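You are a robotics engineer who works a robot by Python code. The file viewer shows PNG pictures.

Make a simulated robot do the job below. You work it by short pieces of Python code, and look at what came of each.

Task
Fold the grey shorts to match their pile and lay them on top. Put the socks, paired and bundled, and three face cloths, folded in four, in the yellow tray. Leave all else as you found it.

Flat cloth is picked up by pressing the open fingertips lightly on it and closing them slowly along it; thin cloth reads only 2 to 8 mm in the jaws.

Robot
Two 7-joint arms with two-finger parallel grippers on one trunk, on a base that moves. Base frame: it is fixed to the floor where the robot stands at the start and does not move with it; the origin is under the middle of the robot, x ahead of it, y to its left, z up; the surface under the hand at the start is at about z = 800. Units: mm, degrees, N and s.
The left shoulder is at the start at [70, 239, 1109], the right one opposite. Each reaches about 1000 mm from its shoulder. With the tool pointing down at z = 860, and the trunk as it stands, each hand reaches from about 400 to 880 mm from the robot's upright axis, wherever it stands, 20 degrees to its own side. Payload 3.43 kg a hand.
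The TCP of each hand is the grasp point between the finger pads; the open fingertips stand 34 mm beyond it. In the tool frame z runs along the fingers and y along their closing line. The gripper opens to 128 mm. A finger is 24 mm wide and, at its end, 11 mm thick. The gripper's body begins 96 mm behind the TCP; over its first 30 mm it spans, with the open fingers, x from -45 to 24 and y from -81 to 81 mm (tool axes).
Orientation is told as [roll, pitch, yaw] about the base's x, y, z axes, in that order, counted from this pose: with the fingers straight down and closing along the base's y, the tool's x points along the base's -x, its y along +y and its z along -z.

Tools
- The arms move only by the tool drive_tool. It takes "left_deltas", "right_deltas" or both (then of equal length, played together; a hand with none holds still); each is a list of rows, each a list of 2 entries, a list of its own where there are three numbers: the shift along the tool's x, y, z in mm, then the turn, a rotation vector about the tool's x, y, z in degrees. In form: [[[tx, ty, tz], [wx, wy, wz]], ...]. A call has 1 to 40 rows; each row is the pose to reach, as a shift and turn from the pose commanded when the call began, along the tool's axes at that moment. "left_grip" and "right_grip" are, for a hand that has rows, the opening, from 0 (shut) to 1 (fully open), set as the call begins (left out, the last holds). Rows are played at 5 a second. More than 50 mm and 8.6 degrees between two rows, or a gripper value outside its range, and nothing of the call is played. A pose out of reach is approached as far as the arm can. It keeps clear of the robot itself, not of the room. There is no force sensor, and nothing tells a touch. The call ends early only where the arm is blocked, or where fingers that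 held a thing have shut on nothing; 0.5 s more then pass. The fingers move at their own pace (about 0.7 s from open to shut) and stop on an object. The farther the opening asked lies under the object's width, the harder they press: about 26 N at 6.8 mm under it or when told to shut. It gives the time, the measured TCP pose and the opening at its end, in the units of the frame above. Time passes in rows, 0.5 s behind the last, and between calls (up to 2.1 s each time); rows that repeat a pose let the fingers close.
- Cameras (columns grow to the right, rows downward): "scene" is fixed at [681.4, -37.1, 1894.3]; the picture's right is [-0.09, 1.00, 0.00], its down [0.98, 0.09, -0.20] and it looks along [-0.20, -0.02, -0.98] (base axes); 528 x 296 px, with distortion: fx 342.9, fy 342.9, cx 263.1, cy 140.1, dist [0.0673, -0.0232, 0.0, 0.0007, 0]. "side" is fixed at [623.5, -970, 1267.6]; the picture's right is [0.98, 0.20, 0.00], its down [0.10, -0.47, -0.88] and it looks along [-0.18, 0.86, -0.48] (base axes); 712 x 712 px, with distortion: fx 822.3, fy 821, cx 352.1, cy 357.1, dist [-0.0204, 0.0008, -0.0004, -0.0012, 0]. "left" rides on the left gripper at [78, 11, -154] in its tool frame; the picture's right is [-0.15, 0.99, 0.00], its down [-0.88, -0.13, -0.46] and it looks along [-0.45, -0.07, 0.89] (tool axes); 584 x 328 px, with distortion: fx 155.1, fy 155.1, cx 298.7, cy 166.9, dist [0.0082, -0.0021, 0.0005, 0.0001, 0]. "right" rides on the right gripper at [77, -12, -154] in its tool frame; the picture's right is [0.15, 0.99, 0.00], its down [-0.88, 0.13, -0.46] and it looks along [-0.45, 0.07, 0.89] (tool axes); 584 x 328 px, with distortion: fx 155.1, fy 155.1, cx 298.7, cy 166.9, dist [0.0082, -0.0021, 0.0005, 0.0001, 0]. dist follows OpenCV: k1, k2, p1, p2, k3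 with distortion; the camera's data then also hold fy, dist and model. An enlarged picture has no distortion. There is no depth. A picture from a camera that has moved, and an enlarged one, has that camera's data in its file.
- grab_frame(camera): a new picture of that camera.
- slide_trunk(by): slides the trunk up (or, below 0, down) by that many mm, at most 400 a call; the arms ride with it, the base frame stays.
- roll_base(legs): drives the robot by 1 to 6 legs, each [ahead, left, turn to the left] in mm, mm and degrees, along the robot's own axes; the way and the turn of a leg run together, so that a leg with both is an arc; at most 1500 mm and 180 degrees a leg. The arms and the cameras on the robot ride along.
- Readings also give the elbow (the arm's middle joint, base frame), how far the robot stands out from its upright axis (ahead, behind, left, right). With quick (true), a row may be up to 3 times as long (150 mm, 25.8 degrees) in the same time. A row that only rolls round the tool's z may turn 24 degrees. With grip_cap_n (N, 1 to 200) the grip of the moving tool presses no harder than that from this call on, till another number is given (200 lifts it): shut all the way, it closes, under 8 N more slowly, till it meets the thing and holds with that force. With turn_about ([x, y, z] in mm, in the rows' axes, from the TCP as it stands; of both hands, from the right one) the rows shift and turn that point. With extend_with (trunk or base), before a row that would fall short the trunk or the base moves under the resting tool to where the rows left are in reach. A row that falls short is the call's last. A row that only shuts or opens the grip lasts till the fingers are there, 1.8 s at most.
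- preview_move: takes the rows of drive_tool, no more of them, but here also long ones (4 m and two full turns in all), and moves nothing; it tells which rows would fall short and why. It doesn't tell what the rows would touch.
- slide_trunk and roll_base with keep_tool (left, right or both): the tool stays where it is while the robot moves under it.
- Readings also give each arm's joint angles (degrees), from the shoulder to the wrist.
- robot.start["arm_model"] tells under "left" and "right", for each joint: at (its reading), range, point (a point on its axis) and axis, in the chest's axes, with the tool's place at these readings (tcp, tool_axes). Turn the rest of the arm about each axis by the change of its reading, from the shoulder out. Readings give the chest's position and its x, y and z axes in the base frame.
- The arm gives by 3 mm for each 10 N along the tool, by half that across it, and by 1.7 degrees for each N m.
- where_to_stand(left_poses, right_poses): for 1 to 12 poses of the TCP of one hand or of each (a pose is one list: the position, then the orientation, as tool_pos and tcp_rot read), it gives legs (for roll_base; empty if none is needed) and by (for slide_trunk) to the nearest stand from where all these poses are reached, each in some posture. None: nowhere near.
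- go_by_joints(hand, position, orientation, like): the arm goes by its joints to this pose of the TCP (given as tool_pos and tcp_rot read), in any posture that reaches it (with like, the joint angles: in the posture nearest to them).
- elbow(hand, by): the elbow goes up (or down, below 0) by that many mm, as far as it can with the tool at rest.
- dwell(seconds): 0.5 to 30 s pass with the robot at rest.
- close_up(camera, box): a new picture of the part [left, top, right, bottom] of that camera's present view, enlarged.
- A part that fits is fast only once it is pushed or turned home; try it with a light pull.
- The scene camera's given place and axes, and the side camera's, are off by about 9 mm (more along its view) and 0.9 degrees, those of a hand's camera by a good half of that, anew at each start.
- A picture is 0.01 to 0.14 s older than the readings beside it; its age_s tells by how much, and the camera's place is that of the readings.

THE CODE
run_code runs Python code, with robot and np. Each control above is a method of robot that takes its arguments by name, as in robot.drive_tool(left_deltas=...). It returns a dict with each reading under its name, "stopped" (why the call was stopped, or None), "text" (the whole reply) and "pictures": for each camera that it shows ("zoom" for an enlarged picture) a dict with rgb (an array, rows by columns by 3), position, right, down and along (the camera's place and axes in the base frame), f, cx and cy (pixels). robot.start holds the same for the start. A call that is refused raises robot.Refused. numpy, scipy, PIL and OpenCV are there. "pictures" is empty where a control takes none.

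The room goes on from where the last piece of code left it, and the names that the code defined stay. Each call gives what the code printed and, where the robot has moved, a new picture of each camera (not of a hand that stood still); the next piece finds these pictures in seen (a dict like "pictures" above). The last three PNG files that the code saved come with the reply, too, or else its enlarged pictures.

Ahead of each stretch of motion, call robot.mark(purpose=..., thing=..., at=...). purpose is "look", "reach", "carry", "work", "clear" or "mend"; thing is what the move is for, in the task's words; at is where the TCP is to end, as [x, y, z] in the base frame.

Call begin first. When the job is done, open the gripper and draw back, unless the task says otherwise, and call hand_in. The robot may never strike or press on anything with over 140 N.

Request:
begin()

```text
The code runs in /workdir/runs/start0.
time_s: 0.0
left_tool_pos: [616.5, 127.6, 1041.2]
left_tcp_rot: [0.0, 0.1, 0.1]
left_gripper_width: 127.9
left_joint angles: [107.2, 28.7, -89.5, 92.8, 105.4, -97.8, 65.2]
left_elbow: [444.0, 417.0, 1225.0]
right_tool_pos: [438.1, -285.1, 989.2]
right_tcp_rot: [0.0, 0.0, 0.0]
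right_gripper_width: 127.9
right_joint angles: [105.1, 59.7, -86.3, 131.2, -73.4, 97.4, -107.2]
right_elbow: [305.0, -593.0, 1175.0]
trunk travel left (down, up): [-589.0, 351.0]
robot x, y, heading: [3.0, 3.9, -0.1]
stands out: [670.0, 300.0, 490.0, 660.0]
chest position: [4.4, -0.9, 1108.7]
chest axes: [[1.0, 0.0, -0.004], [0.0, 1.0, 0.0008], [0.004, -0.0008, 1.0]]
at 0 s; pictures: scene, right, left, side
```

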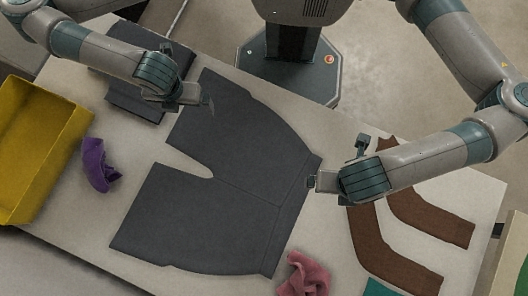

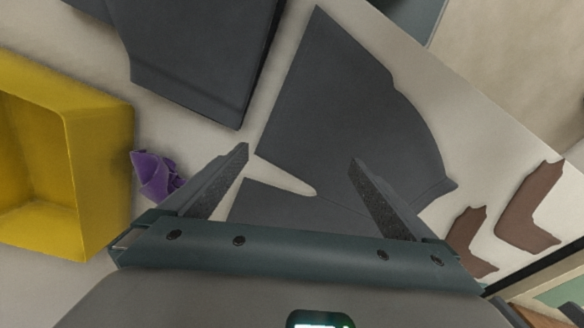

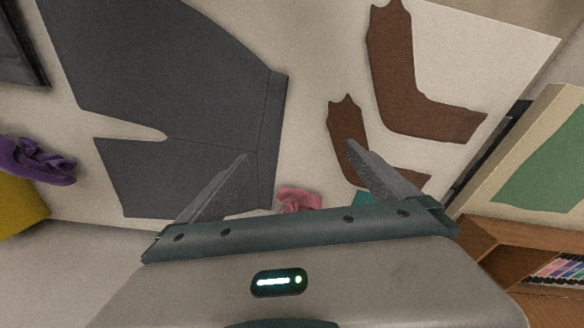

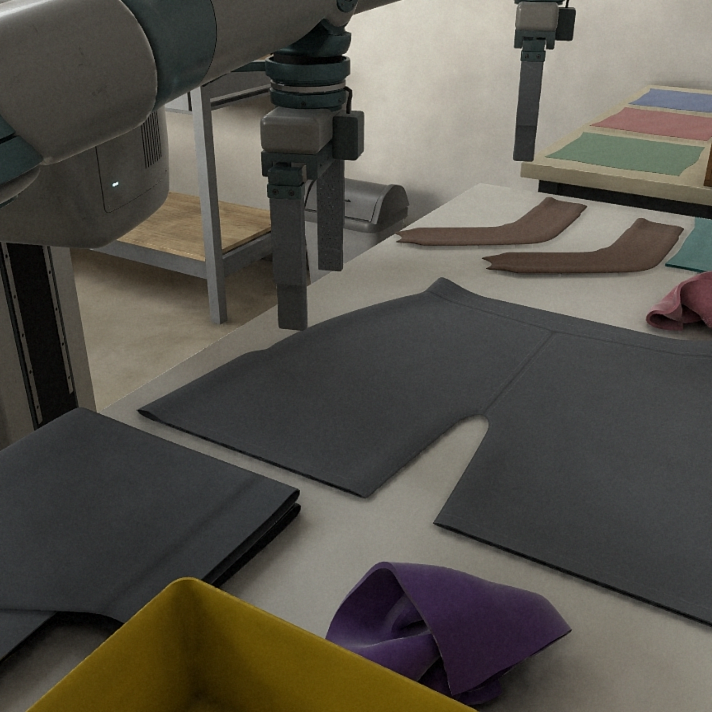

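```python
import cv2, json
from PIL import Image
print(robot.start.keys())
for k,v in robot.start['pictures'].items():
    print(k, {a:(b if a!='rgb' else b.shape) for a,b in v.items()})
print(robot.start['arm_model'])
r=robot.close_up(camera='scene', box=[0,0,264,148]); Image.fromarray(r['pictures']['zoom']['rgb']).save('a.png')
print({a:(b if a!='rgb' else b.shape) for a,b in r['pictures']['zoom'].items()})
r=robot.close_up(camera='scene', box=[264,120,528,296]); Image.fromarray(r['pictures']['zoom']['rgb']).save('b.png')
r=robot.close_up(camera='side', box=[440,60,712,340]); Image.fromarray(r['pictures']['zoom']['rgb']).save('c.png')
```

```text
dict_keys(['stopped', 'text', 'time_s', 'left_tool_pos', 'left_tcp_rot', 'left_gripper_width', 'left_joint angles', 'left_elbow', 'right_tool_pos', 'right_tcp_rot', 'right_gripper_width', 'right_joint angles', 'right_elbow', 'trunk travel left (down, up)', 'robot x, y, heading', 'stands out', 'chest position', 'chest axes', 'pictures', 'arm_model'])
scene {'position': array([ 681.4,  -37.1, 1894.3]), 'right': array([-0.093 ,  0.9957,  0.    ]), 'down': array([ 0.9762,  0.0912, -0.1965]), 'along': array([-0.1957, -0.0183, -0.9805]), 'f': 342.9, 'cx': 263.1, 'cy': 140.1, 'fy': 342.9, 'dist': array([ 0.0673, -0.0232,  0.    ,  0.0007,  0.    ]), 'model': 'radial', 'age_s': 0.126, 'rgb': (296, 528, 3)}
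right {'position': array([ 359.8, -296.4, 1143.2]), 'right': array([-0.1452,  0.9894,  0.002 ]), 'down': array([0.8807, 0.1283, 0.4561]), 'along': array([ 0.4511,  0.068 , -0.8899]), 'f': 155.1, 'cx': 298.7, 'cy': 166.9, 'fy': 155.1, 'dist': array([ 0.0082, -0.0021,  0.0005,  0.0001,  0.    ]), 'model': 'radial', 'age_s': 0.135, 'rgb': (328, 584, 3)}
left {'position': array([ 539.1,  139.9, 1194.7]), 'right': array([0.1463, 0.9892, 0.0027]), 'down': array([ 0.8809, -0.1315,  0.4548]), 'along': array([ 0.4503, -0.0642, -0.8905]), 'f': 155.1, 'cx': 298.7, 'cy': 166.9, 'fy': 155.1, 'dist': array([ 0.0082, -0.0021,  0.0005,  0.0001,  0.    ]), 'model': 'radial', 'age_s': 0.118, 'rgb': (328, 584, 3)}
side {'position': array([ 623.5, -970. , 1267.6]), 'right': array([0.9793, 0.2026, 0.    ]), 'down': array([ 0.0966, -0.4669, -0.879 ]), 'along': array([-0.178 ,  0.8608, -0.4768]), 'f': 822.3, 'cx': 352.1, 'cy': 357.1, 'fy': 821.0, 'dist': array([-0.0204,  0.0008, -0.0004, -0.0012,  0.    ]), 'model': 'radial', 'age_s': 0.136, 'rgb': (712, 712, 3)}
{'left': {'at': [107.18, 28.74, -89.51, 92.78, 105.44, -97.84, 65.24], 'range': [[-66.0, 170.0], [-23.0, 147.0], [-147.0, 147.0], [2.0, 144.0], [-164.0, 164.0], [-115.0, 115.0], [-172.0, 172.0]], 'point': [[65.6, 164.1, 0.5], [65.6, 240.3, 0.4], [173.1, 302.1, 34.1], [438.9, 417.7, 117.7], [511.6, 335.2, 141.5], [606.6, 129.4, 173.5], [607.0, 129.4, 118.5]], 'axis': [[0.0, -1.0, 0.0008], [-0.2992, 0.0007, 0.9542], [-0.8367, -0.481, -0.262], [0.3032, -0.0083, -0.9529], [-0.415, 0.899, -0.1399], [-0.9076, -0.4199, -0.0058], [-0.0067, 0.0008, 1.0]], 'slides': [False, False, False, False, False, False, False], 'tcp': [608.2, 129.2, -62.5], 'tool_axes': [[-1.0, -0.0012, -0.0067], [-0.0012, 1.0, -0.0008], [0.0067, -0.0008, -1.0]]}, 'right':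 {'at': [105.07, 59.68, -86.29, 131.19, -73.37, 97.38, -107.17], 'range': [[-66.0, 170.0], [-23.0, 147.0], [-147.0, 147.0], [2.0, 144.0], [-164.0, 164.0], [-115.0, 115.0], [-172.0, 172.0]], 'point': [[65.6, -162.4, 0.7], [65.6, -238.6, 0.8], [128.2, -349.5, 18.0], [300.7, -591.9, 67.6], [361.6, -500.2, 91.0], [428.4, -283.3, 120.7], [428.9, -283.4, 65.7]], 'axis': [[0.0, -1.0, 0.0008], [0.2638, -0.0007, -0.9646], [0.4869, -0.8631, 0.1338], [-0.3171, -0.0319, 0.9479], [0.2918, 0.9477, 0.1295], [-0.9554, 0.2953, -0.0077], [0.0077, -0.0012, -1.0]], 'slides': [False, False, False, False, False, False, False], 'tcp': [430.2, -283.6, -115.3], 'tool_axes': [[-1.0, 0.0001, -0.0077], [0.0001, 1.0, -0.0012], [0.0077, -0.0012, -1.0]]}}
{'position': array([ 681.4,  -37.1, 1894.3]), 'right': array([-0.093 ,  0.9957,  0.    ]), 'down': array([ 0.9762,  0.0912, -0.1965]), 'along': array([-0.1957, -0.0183, -0.9805]), 'f': 693.2, 'cx': 521.5, 'cy': 280.2, 'age_s': 0.126, 'rgb': (296, 528, 3)}
at 0 s; pictures: a.png, b.png, c.png
```

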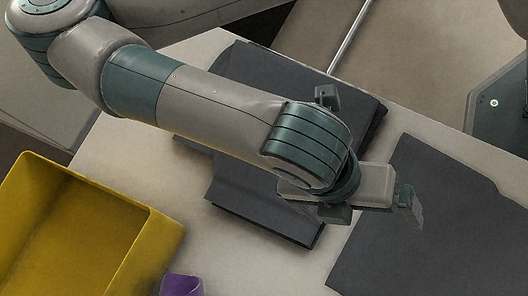

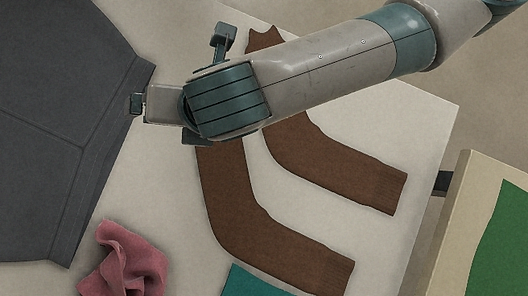

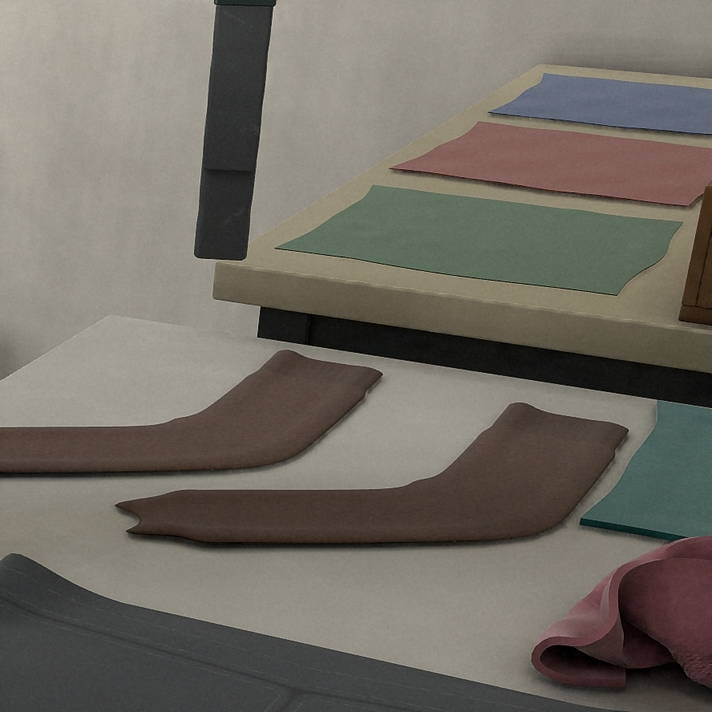

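```python
def zoom(cam, box, name):
    r=robot.close_up(camera=cam, box=box); p=r['pictures']['zoom']; Image.fromarray(p['rgb']).save(name); return p
zoom('side',[520,70,712,200],'a.png')
zoom('side',[600,210,712,350],'b.png')
zoom('side',[300,520,600,712],'c.png')
```

```text
at 0 s; pictures: a.png, b.png, c.png
```

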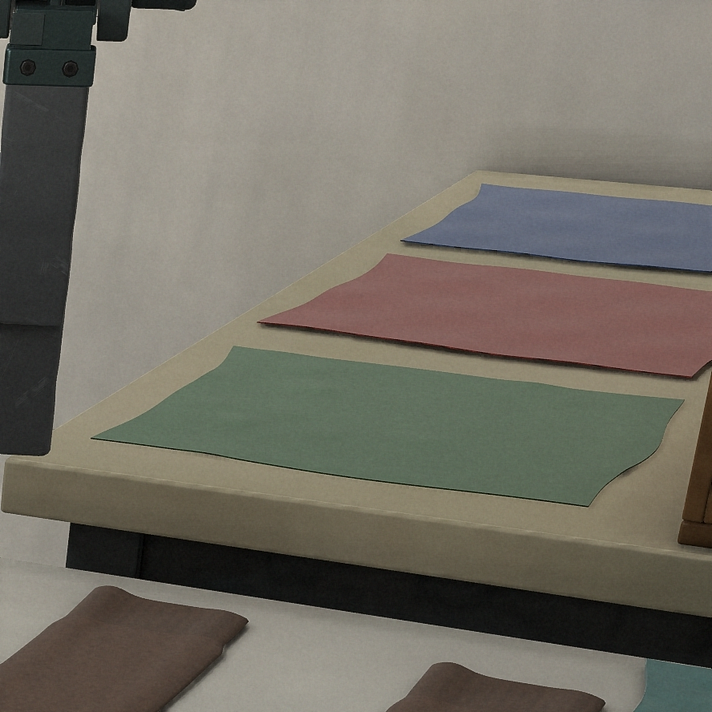

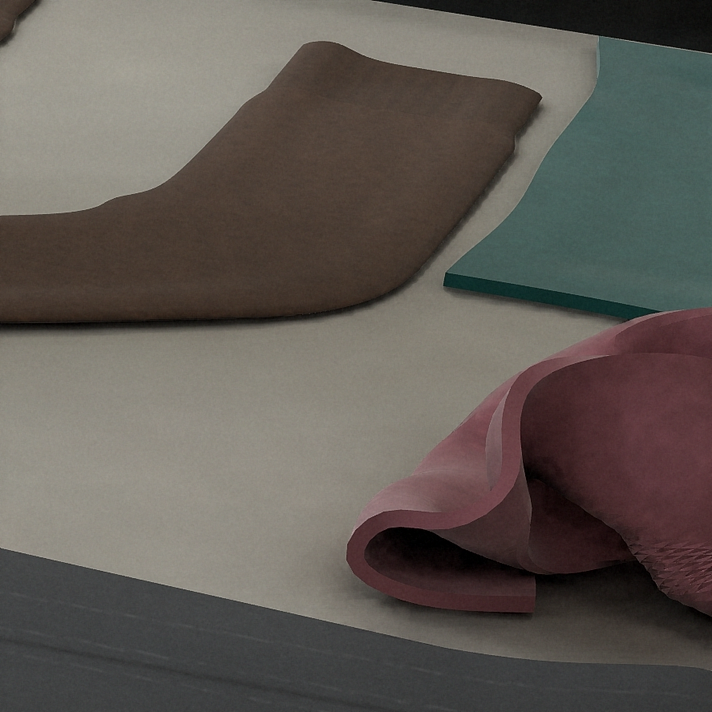

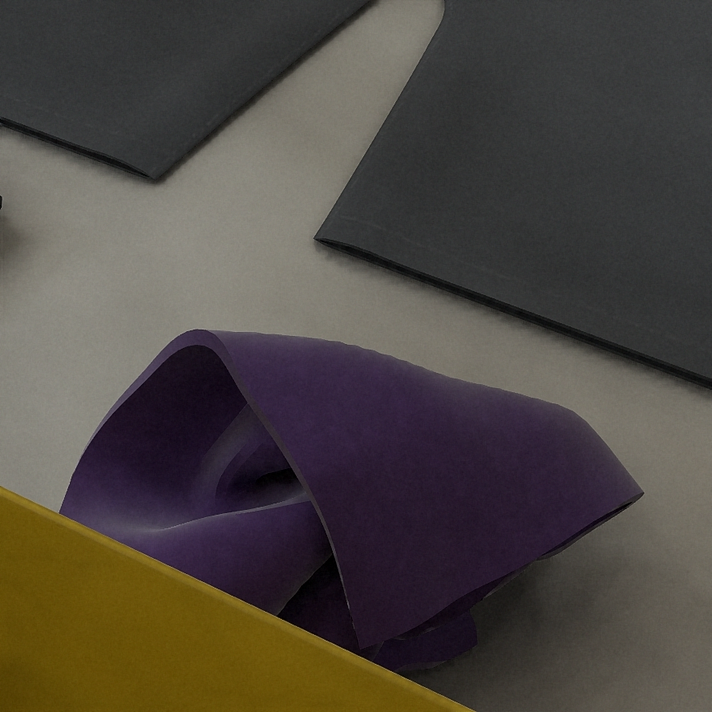

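```python
zoom('left',[400,60,584,328],'a.png')
zoom('right',[60,0,320,150],'b.png')
zoom('side',[0,380,330,712],'c.png')
```

```text
at 0 s; pictures: a.png, b.png, c.png
```

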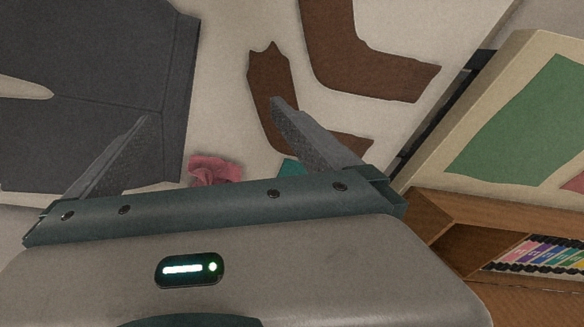

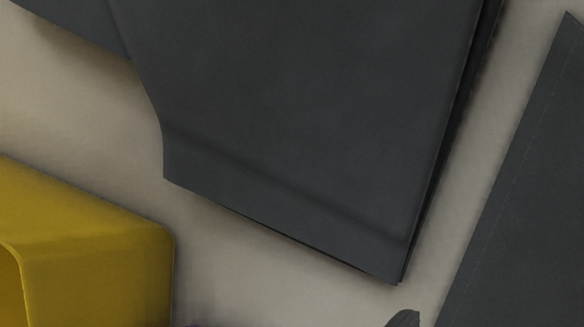

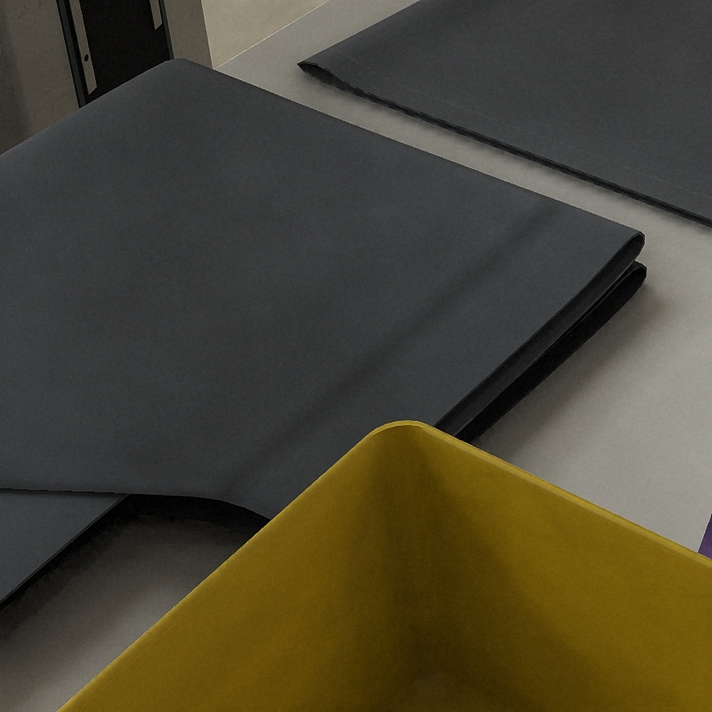

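```python
def proj(p, P):
    P=np.asarray(P,float); d=P-p['position']
    x=d@p['right']; y=d@p['down']; z=d@p['along']
    z=np.where(z<1e-3,1e-3,z)
    x=x/z; y=y/z
    if 'dist' in p and p['dist'] is not None:
        k1,k2,p1,p2,k3=p['dist']; r2=x*x+y*y
        r2c=np.minimum(r2,6)
        f=1+k1*r2c+k2*r2c*r2c+k3*r2c**3
        x,y=x*f+2*p1*x*y+p2*(r2+2*x*x), y*f+p1*(r2+2*y*y)+2*p2*x*y
    return np.stack([p['cx']+p['f']*x, p['cy']+p.get('fy',p['f'])*y],-1)
def ray(p,uv):
    u,v=uv
    x=(u-p['cx'])/p['f']; y=(v-p['cy'])/p.get('fy',p['f'])
    if 'dist' in p and p['dist'] is not None:
        xy=cv2.undistortPoints(np.array([[[x,y]]],float),np.eye(3),np.array(p['dist'],float))[0,0]; x,y=xy
    d=p['right']*x+p['down']*y+p['along']
    return d/np.linalg.norm(d)
def hit(p,uv,z=800):
    d=ray(p,uv); t=(z-p['position'][2])/d[2]; return p['position']+t*d
def tri(obs):
    A=np.zeros((3,3)); b=np.zeros(3)
    for p,uv in obs:
        d=ray(p,uv); M=np.eye(3)-np.outer(d,d); A+=M; b+=M@p['position']
    X=np.linalg.solve(A,b)
    return X,[np.linalg.norm(np.cross(X-p['position'],ray(p,uv))) for p,uv in obs]
def ortho(p,x0,x1,y0,y1,z=800,s=1.0,grid=100,gain=1.0):
    # rows = x (down), cols = y (right)
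    xs=np.arange(x0,x1,1/s); ys=np.arange(y0,y1,1/s)
    X,Y=np.meshgrid(xs,ys,indexing='ij')
    uv=proj(p,np.stack([X,Y,np.full_like(X,z)],-1)).astype(np.float32)
    im=cv2.remap(p['rgb'],uv[...,0],uv[...,1],cv2.INTER_CUBIC)
    im=np.clip(im.astype(float)*gain,0,255).astype(np.uint8)
    if grid:
        ov=im.copy()
        for x in range(int(np.ceil(x0/grid))*grid,int(x1),grid):
            cv2.line(ov,(0,int((x-x0)*s)),(im.shape[1],int((x-x0)*s)),(0,255,255),1)
        for y in range(int(np.ceil(y0/grid))*grid,int(y1),grid):
            cv2.line(ov,(int((y-y0)*s),0),(int((y-y0)*s),im.shape[0]),(0,255,255),1)
        im=cv2.addWeighted(im,0.75,ov,0.25,0)
        for x in range(int(np.ceil(x0/grid))*grid,int(x1),grid):
            cv2.putText(im,str(x),(2,int((x-x0)*s)-2),0,0.4,(255,255,0),1)
        for y in range(int(np.ceil(y0/grid))*grid,int(y1),grid):
            cv2.putText(im,str(y),(int((y-y0)*s)+2,12),0,0.4,(255,255,0),1)
    return im
def save(im,n): Image.fromarray(im).save(n)
S0=robot.start['pictures']
save(ortho(S0['scene'],-50,1150,-950,850,s=0.75,gain=1.3),'a.png')
save(ortho(S0['left'],-50,1350,-950,850,s=0.75,gain=1.3),'b.png')
save(ortho(S0['right'],-50,1350,-950,850,s=0.75,gain=1.3),'c.png')
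```

```text
at 0 s; pictures: a.png, b.png, c.png
```

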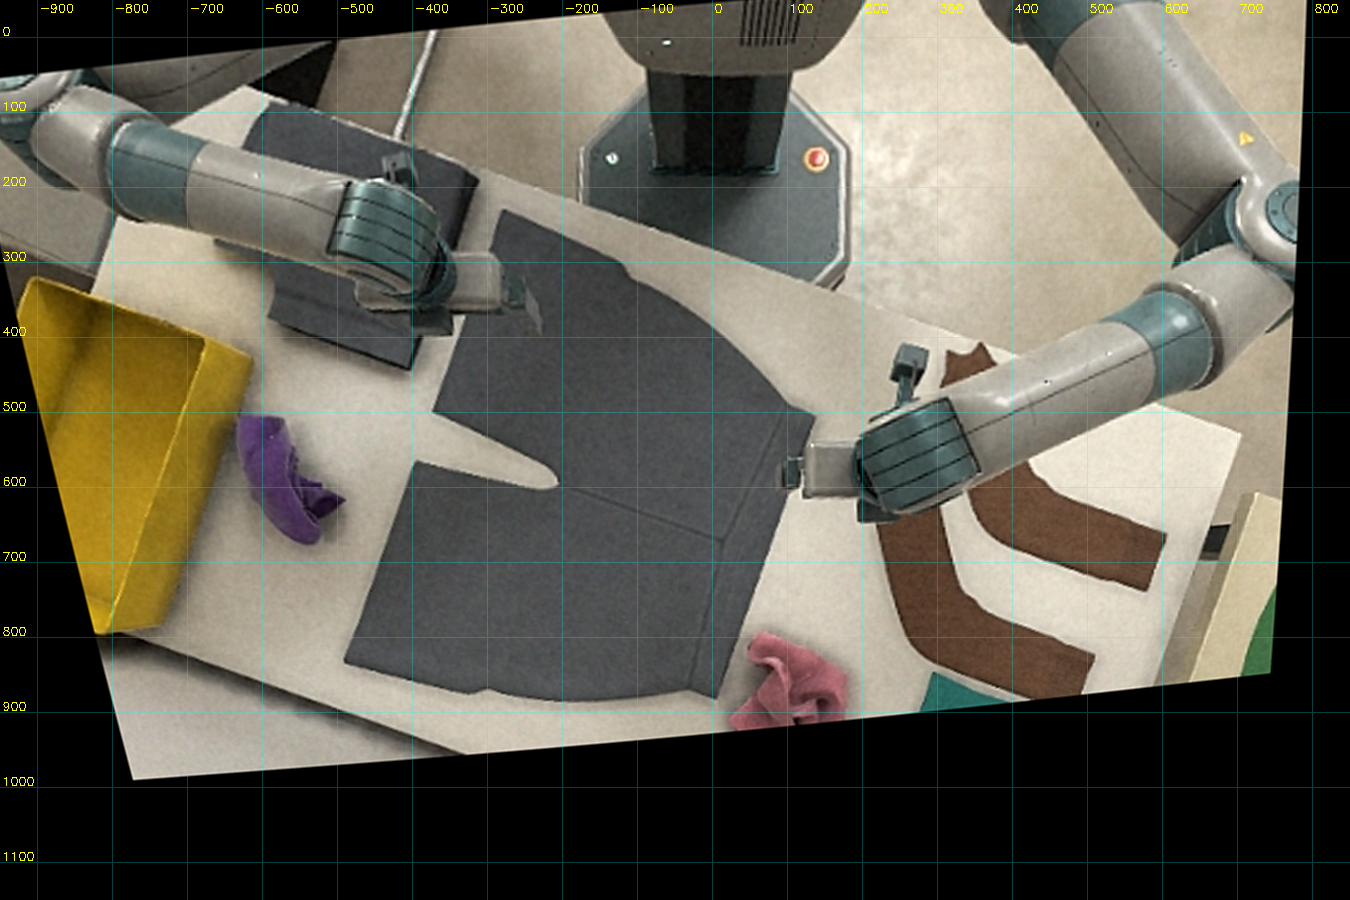

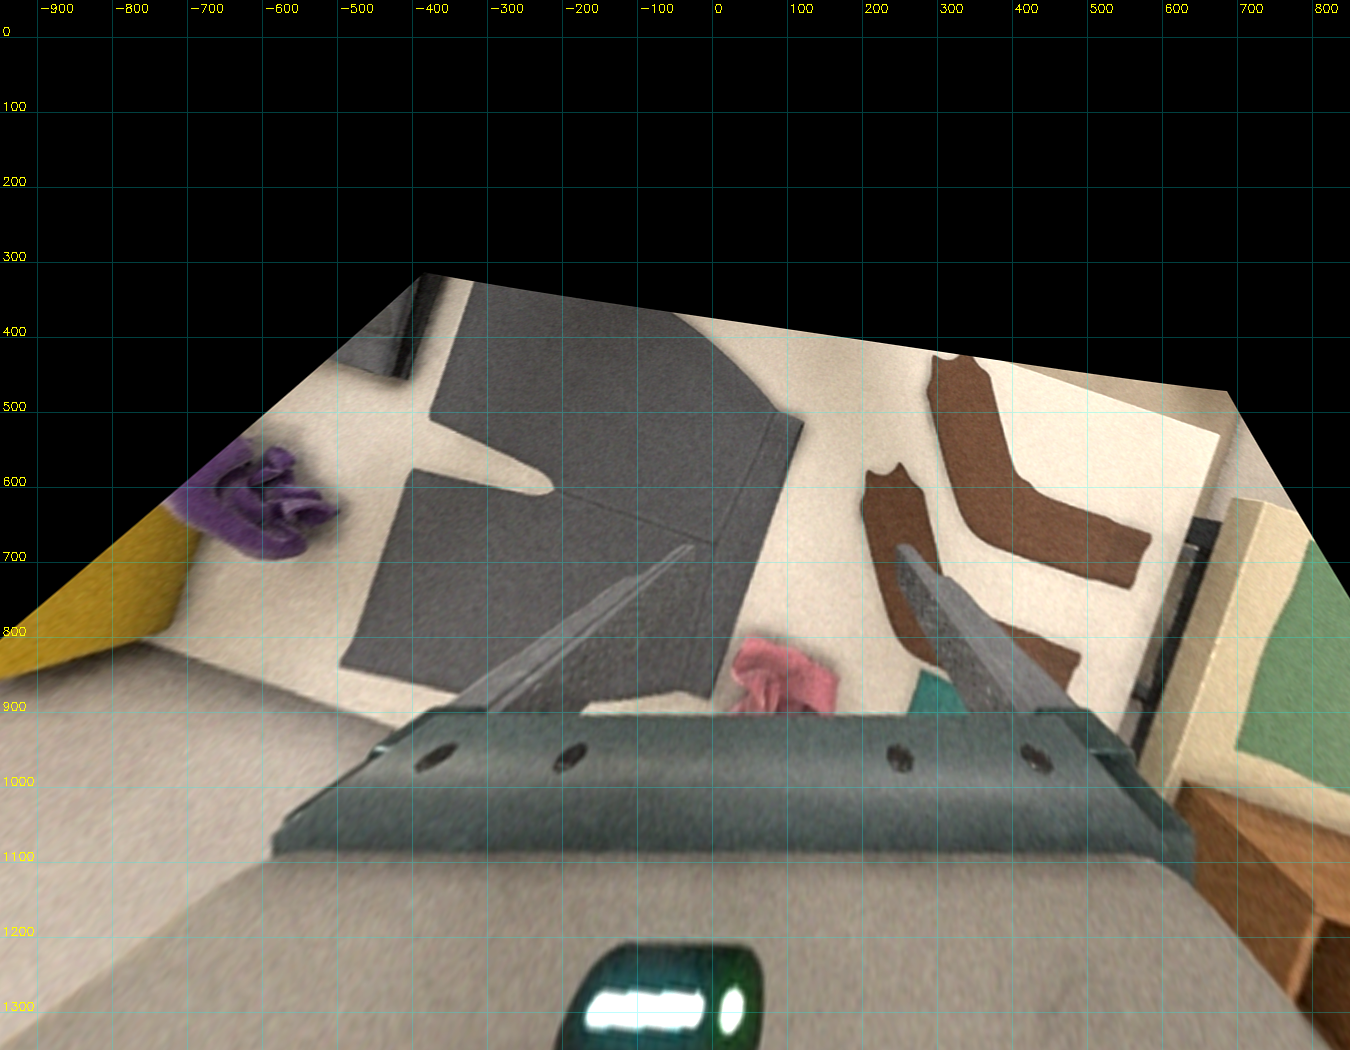

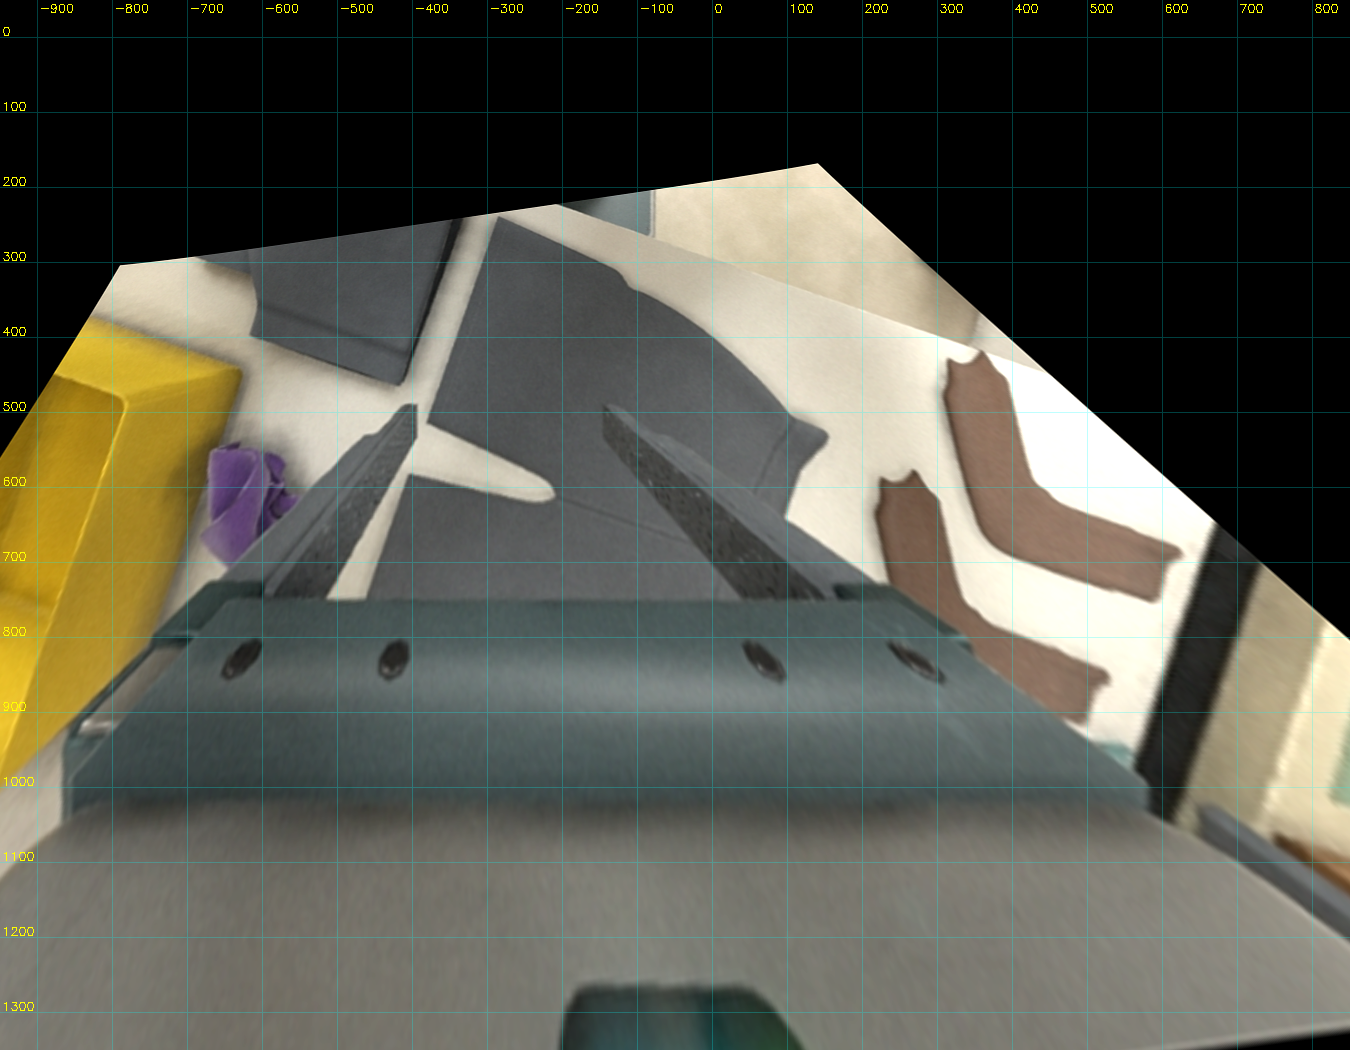

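```python
def show(p,box=None,k=2,gain=1.5,name='a.png',grid=50):
    im=p['rgb']
    if box is None: box=[0,0,im.shape[1],im.shape[0]]
    x0,y0,x1,y1=box
    c=cv2.resize(im[y0:y1,x0:x1],None,fx=k,fy=k,interpolation=cv2.INTER_CUBIC)
    c=(255*np.clip(c/255.,0,1)**(1/gain)).astype(np.uint8)
    if grid:
        for x in range(int(np.ceil(x0/grid))*grid,x1,grid):
            X=int((x-x0+.5)*k); cv2.line(c,(X,0),(X,8),(255,255,0),1); cv2.putText(c,str(x),(X+2,18),0,0.4,(255,255,0),1)
        for y in range(int(np.ceil(y0/grid))*grid,y1,grid):
            Y=int((y-y0+.5)*k); cv2.line(c,(0,Y),(8,Y),(255,255,0),1); cv2.putText(c,str(y),(10,Y+4),0,0.4,(255,255,0),1)
    save(c,name)
p=zoom('scene',[70,5,210,135],'a.png'); show(p,k=2.5,gain=1.8,name='a.png')
p=zoom('side',[170,440,330,600],'b.png'); show(p,k=1.3,gain=2.0,name='b.png')
p=zoom('left',[0,0,110,110],'c.png'); show(p,k=2,gain=2.0,name='c.png')
```

```text
at 0 s; pictures: a.png, b.png, c.png
```

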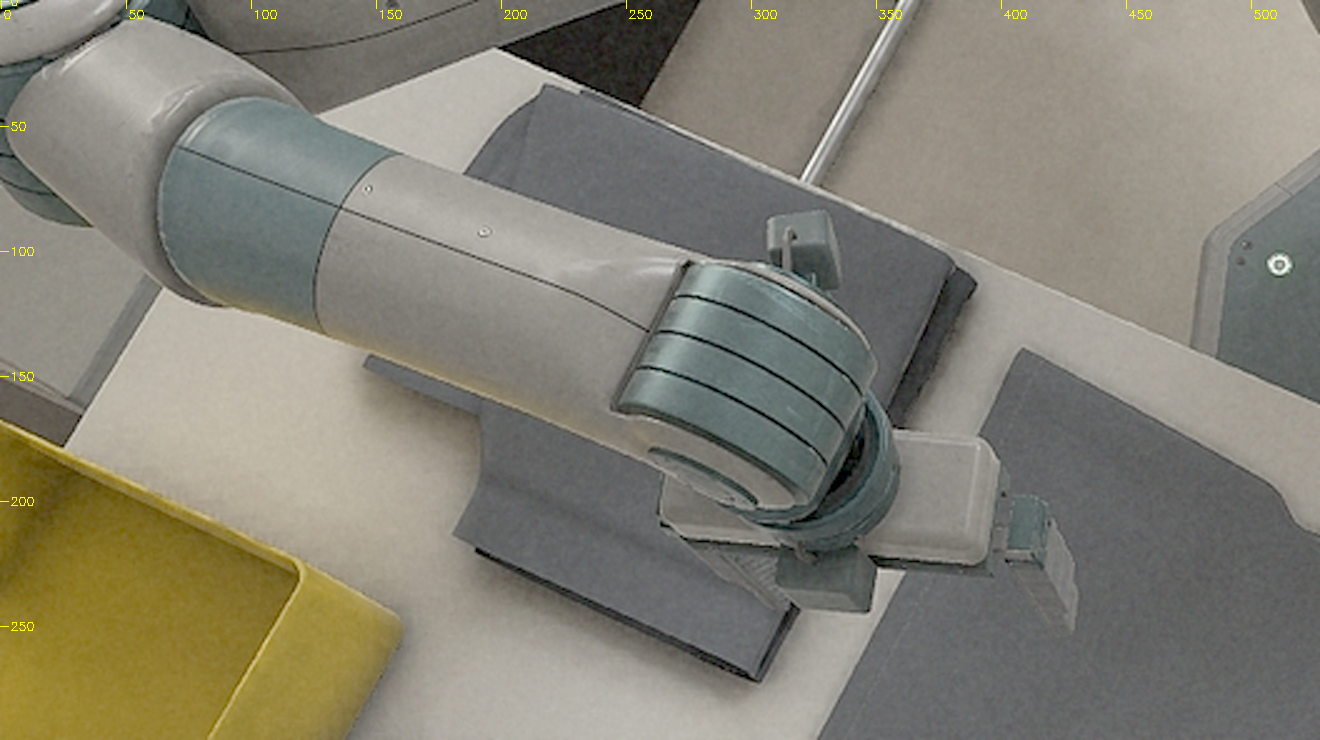

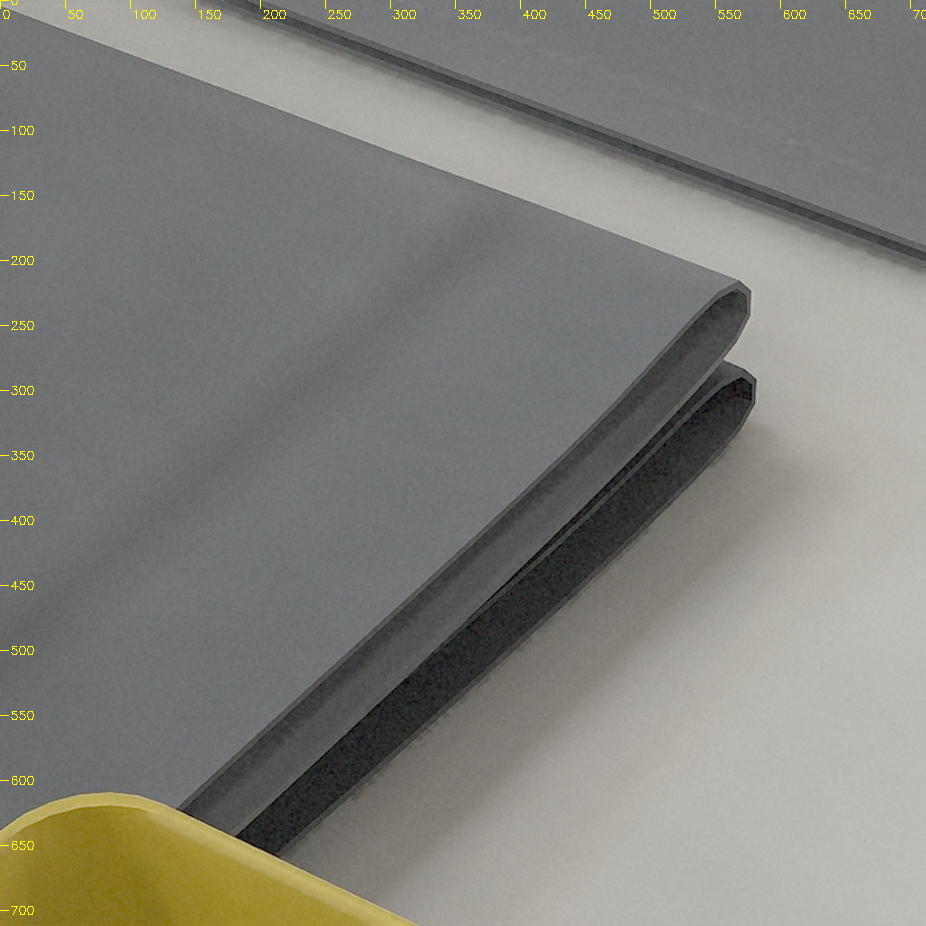

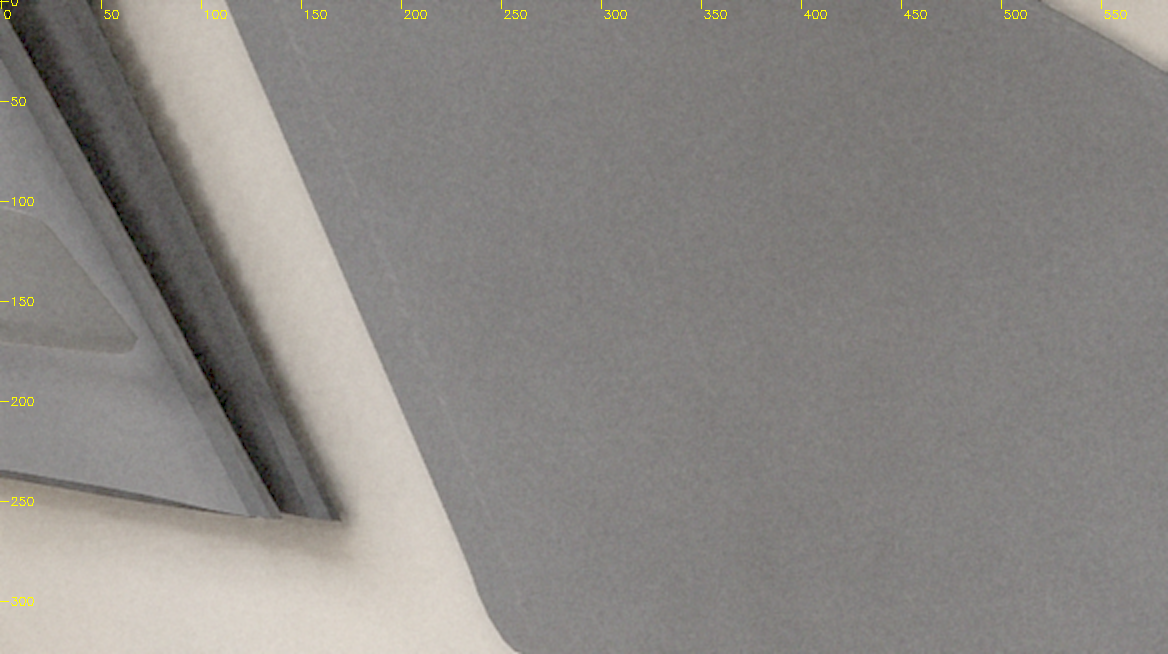

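```python
def zoomat(cam,p,P,half):
    # enlarged picture around world point P (half = mm radius)
    P=np.asarray(P,float)
    pts=P+np.array([[half,half,0],[half,-half,0],[-half,half,0],[-half,-half,0]])
    uv=proj(p,pts); H,W=p['rgb'].shape[:2]
    b=[max(0,uv[:,0].min()),max(0,uv[:,1].min()),min(W,uv[:,0].max()),min(H,uv[:,1].max())]
    b=[int(np.floor(b[0])),int(np.floor(b[1])),int(np.ceil(b[2])),int(np.ceil(b[3]))]
    return robot.close_up(camera=cam,box=b)['pictures']['zoom']
F={'A':(230,-280),'B':(503,-374),'C':(570,-398),'D':(835,-492),'E':(508,132),'F':(882,2),'G':(528,695),'H':(738,570),'I':(846,288)}
vis={'A':'scene right side','B':'scene right left side','C':'scene right left side','D':'scene left','E':'scene left side','F':'scene left','G':'scene left side','H':'scene right left side','I':'scene left side'}
rows=[];ZP={}
for k,(x,y) in F.items():
    row=[]
    for cam in ['scene','right','left','side']:
        if cam in vis[k]:
            try:
                z=zoomat(cam,S0[cam],[x,y,800],60); ZP[k,cam]=z
                im=ortho(z,x-50,x+50,y-50,y+50,z=800,s=3,grid=0,gain=1.4)
            except Exception as e:
                print(k,cam,e); im=np.zeros((300,300,3),np.uint8)
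        else: im=np.zeros((300,300,3),np.uint8)
        im=im[:300,:300].copy()
        for t in range(0,300,30):
            for s_ in range(0,300,30): im[t,s_]=(255,255,0); im[t+1,s_]=(255,255,0); im[t,s_+1]=(255,255,0)
        cv2.putText(im,k+' '+cam,(4,14),0,0.5,(255,0,0),1)
        row.append(im)
    rows.append(np.hstack(row))
for i,n in enumerate('abc'): save(np.vstack(rows[3*i:3*i+3]),n+'.png')
```

```text
at 0 s; pictures: a.png, b.png, c.png
```

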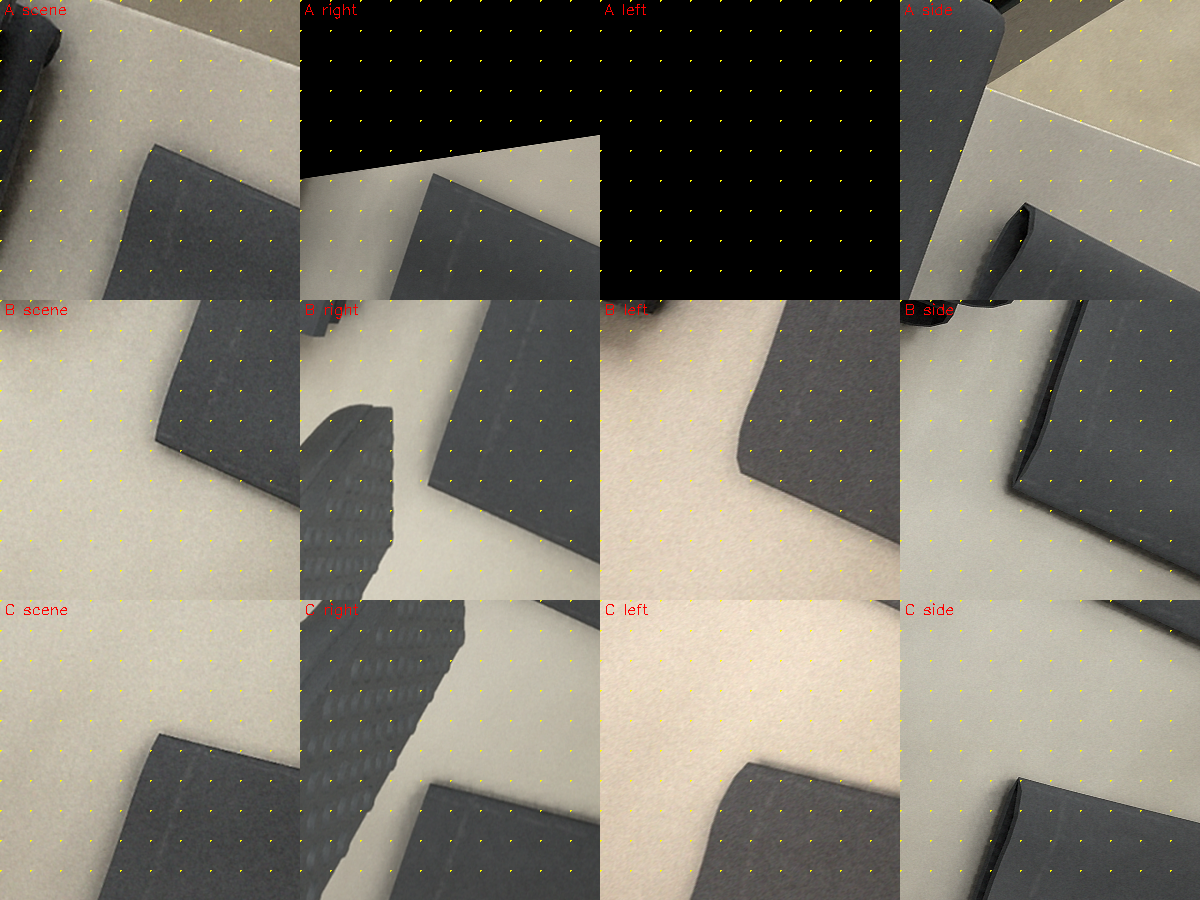

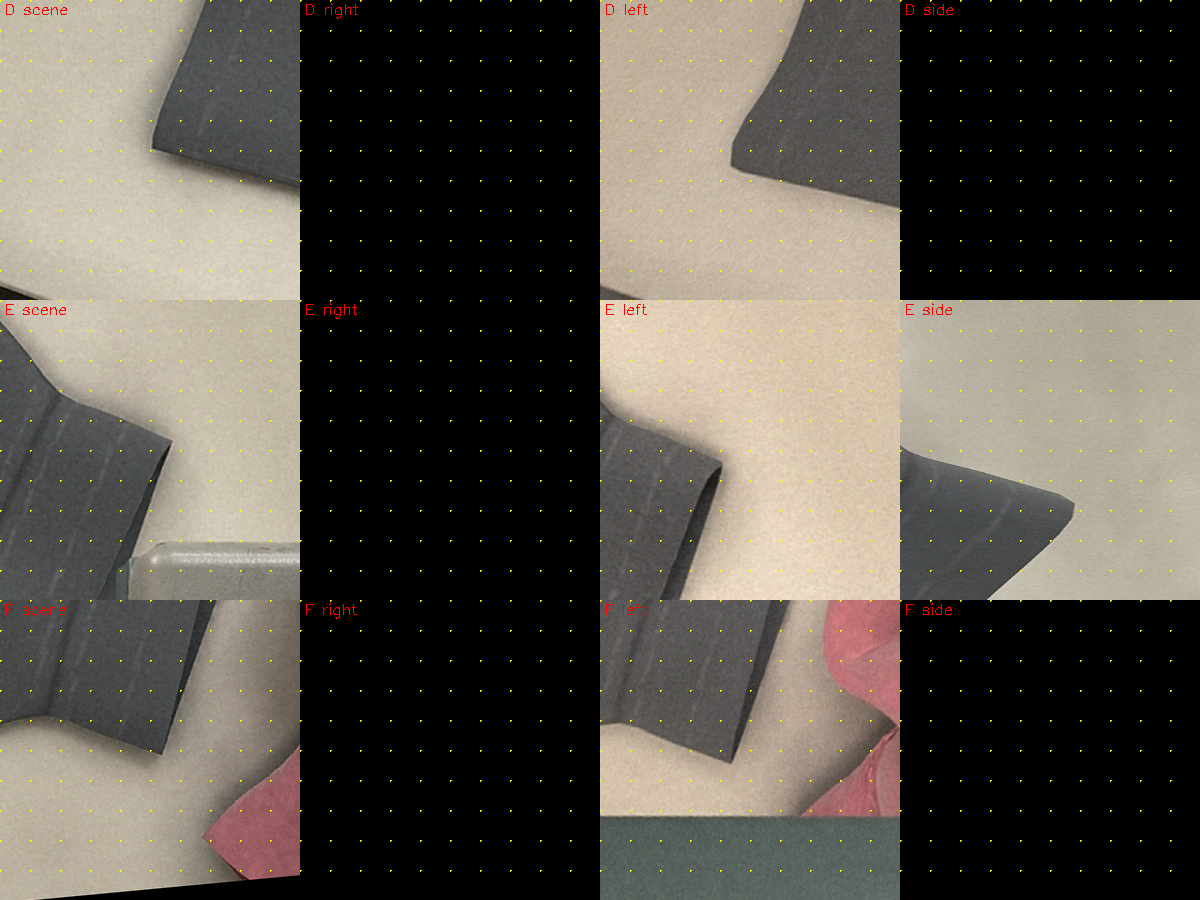

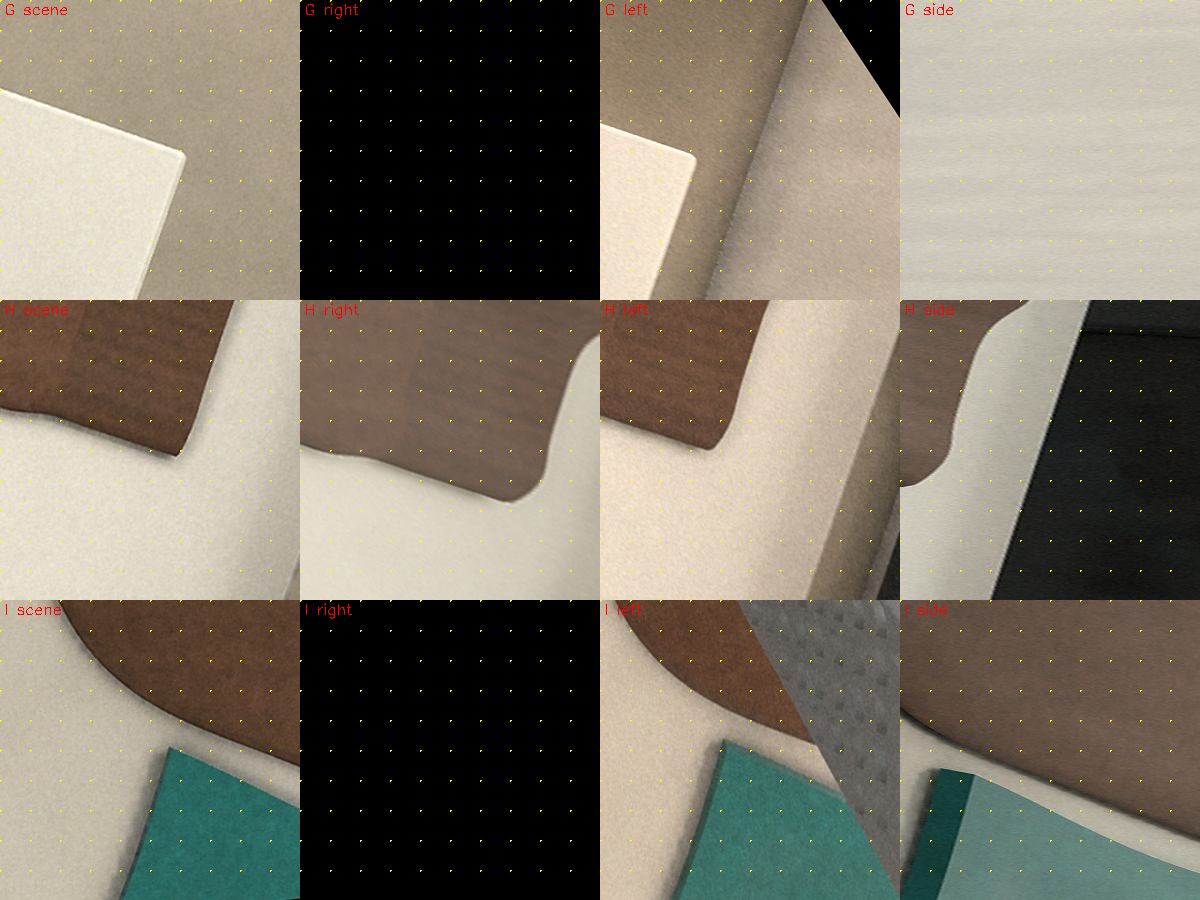

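```python
from scipy.spatial.transform import Rotation as Rot
R0=np.diag([-1.,1,-1])
def rotm(rpy): return Rot.from_euler('xyz',rpy,degrees=True).as_matrix()@R0
def rpy_of(R): return Rot.from_matrix(R@R0.T).as_euler('xyz',degrees=True)
ST=robot.start
def pose(h,st=None):
    st=st or ST
    return np.array(st[h+'_tool_pos'],float), rotm(st[h+'_tcp_rot'])
def tipcorners(h,st=None):
    st=st or ST
    p,R=pose(h,st); w=st[h+'_gripper_width']/2
    return np.array([p+R@np.array([sx*12,sy*(w+d),34]) for sy in(-1,1) for d in (0,11) for sx in (-1,1)])
tiles=[];TZ={}
for cam,h in [('side','right'),('side','left'),('right','right'),('left','left'),('scene','right')]:
    T=tipcorners(h)
    for j in (0,1):
        uv=proj(S0[cam],T[4*j:4*j+4]); c=uv.mean(0); hw=28 if cam=='side' else 22
        z=robot.close_up(camera=cam,box=[int(c[0]-hw),int(c[1]-hw),int(c[0]+hw),int(c[1]+hw)])['pictures']['zoom']
        TZ[cam,h,j]=z
        uv=proj(z,T[4*j:4*j+4]); im=(255*(z['rgb']/255.)**0.6).astype(np.uint8)
        H,W=im.shape[:2]; k=400/H; off=(W-H)//2
        im=cv2.resize(im[:,off:off+H],(400,400),interpolation=cv2.INTER_CUBIC)
        for n,(a,b) in enumerate(uv):
            X,Y=int(round((a-off+.5)*k-.5)),int(round((b+.5)*k-.5))
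            cv2.circle(im,(X,Y),2,(255,0,0),-1); cv2.putText(im,str(n),(X+3,Y),0,0.4,(255,255,0),1)
            print(cam,h,j,n,X,Y,end=' | ')
        print()
        cv2.putText(im,f'{cam} {h} {j}',(4,14),0,0.5,(255,0,0),1); tiles.append(im)
save(np.vstack([np.hstack(tiles[0:2]),np.hstack(tiles[2:4])]),'a.png')
save(np.vstack([np.hstack(tiles[4:6]),np.hstack(tiles[6:8])]),'b.png')
save(np.hstack(tiles[8:10]),'c.png')
```

```text
side right 0 0 310 194 | side right 0 1 120 177 | side right 0 2 286 233 | side right 0 3 94 216 | 
side right 1 0 278 226 | side right 1 1 113 213 | side right 1 2 295 197 | side right 1 3 132 185 | 
side left 0 0 275 202 | side left 0 1 135 195 | side left 0 2 274 218 | side left 0 3 133 211 | 
side left 1 0 265 213 | side left 1 1 139 207 | side left 1 2 266 201 | side left 1 3 141 195 | 
right right 0 0 245 292 | right right 0 1 245 133 | right right 0 2 168 282 | right right 0 3 164 121 | 
right right 1 0 147 277 | right right 1 1 193 131 | right right 1 2 218 286 | right right 1 3 267 141 | 
left left 0 0 262 278 | left left 0 1 214 131 | left left 0 2 191 287 | left left 0 3 140 142 | 
left left 1 0 166 288 | left left 1 1 165 128 | left left 1 2 243 277 | left left 1 3 246 117 | 
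scene right 0 0 213 240 | scene right 0 1 225 166 | scene right 0 2 178 237 | scene right 0 3 190 163 | 
scene right 1 0 179 241 | scene right 1 1 189 167 | scene right 1 2 215 244 | scene right 1 3 224 170 |
at 0 s; pictures: a.png, b.png, c.png
```

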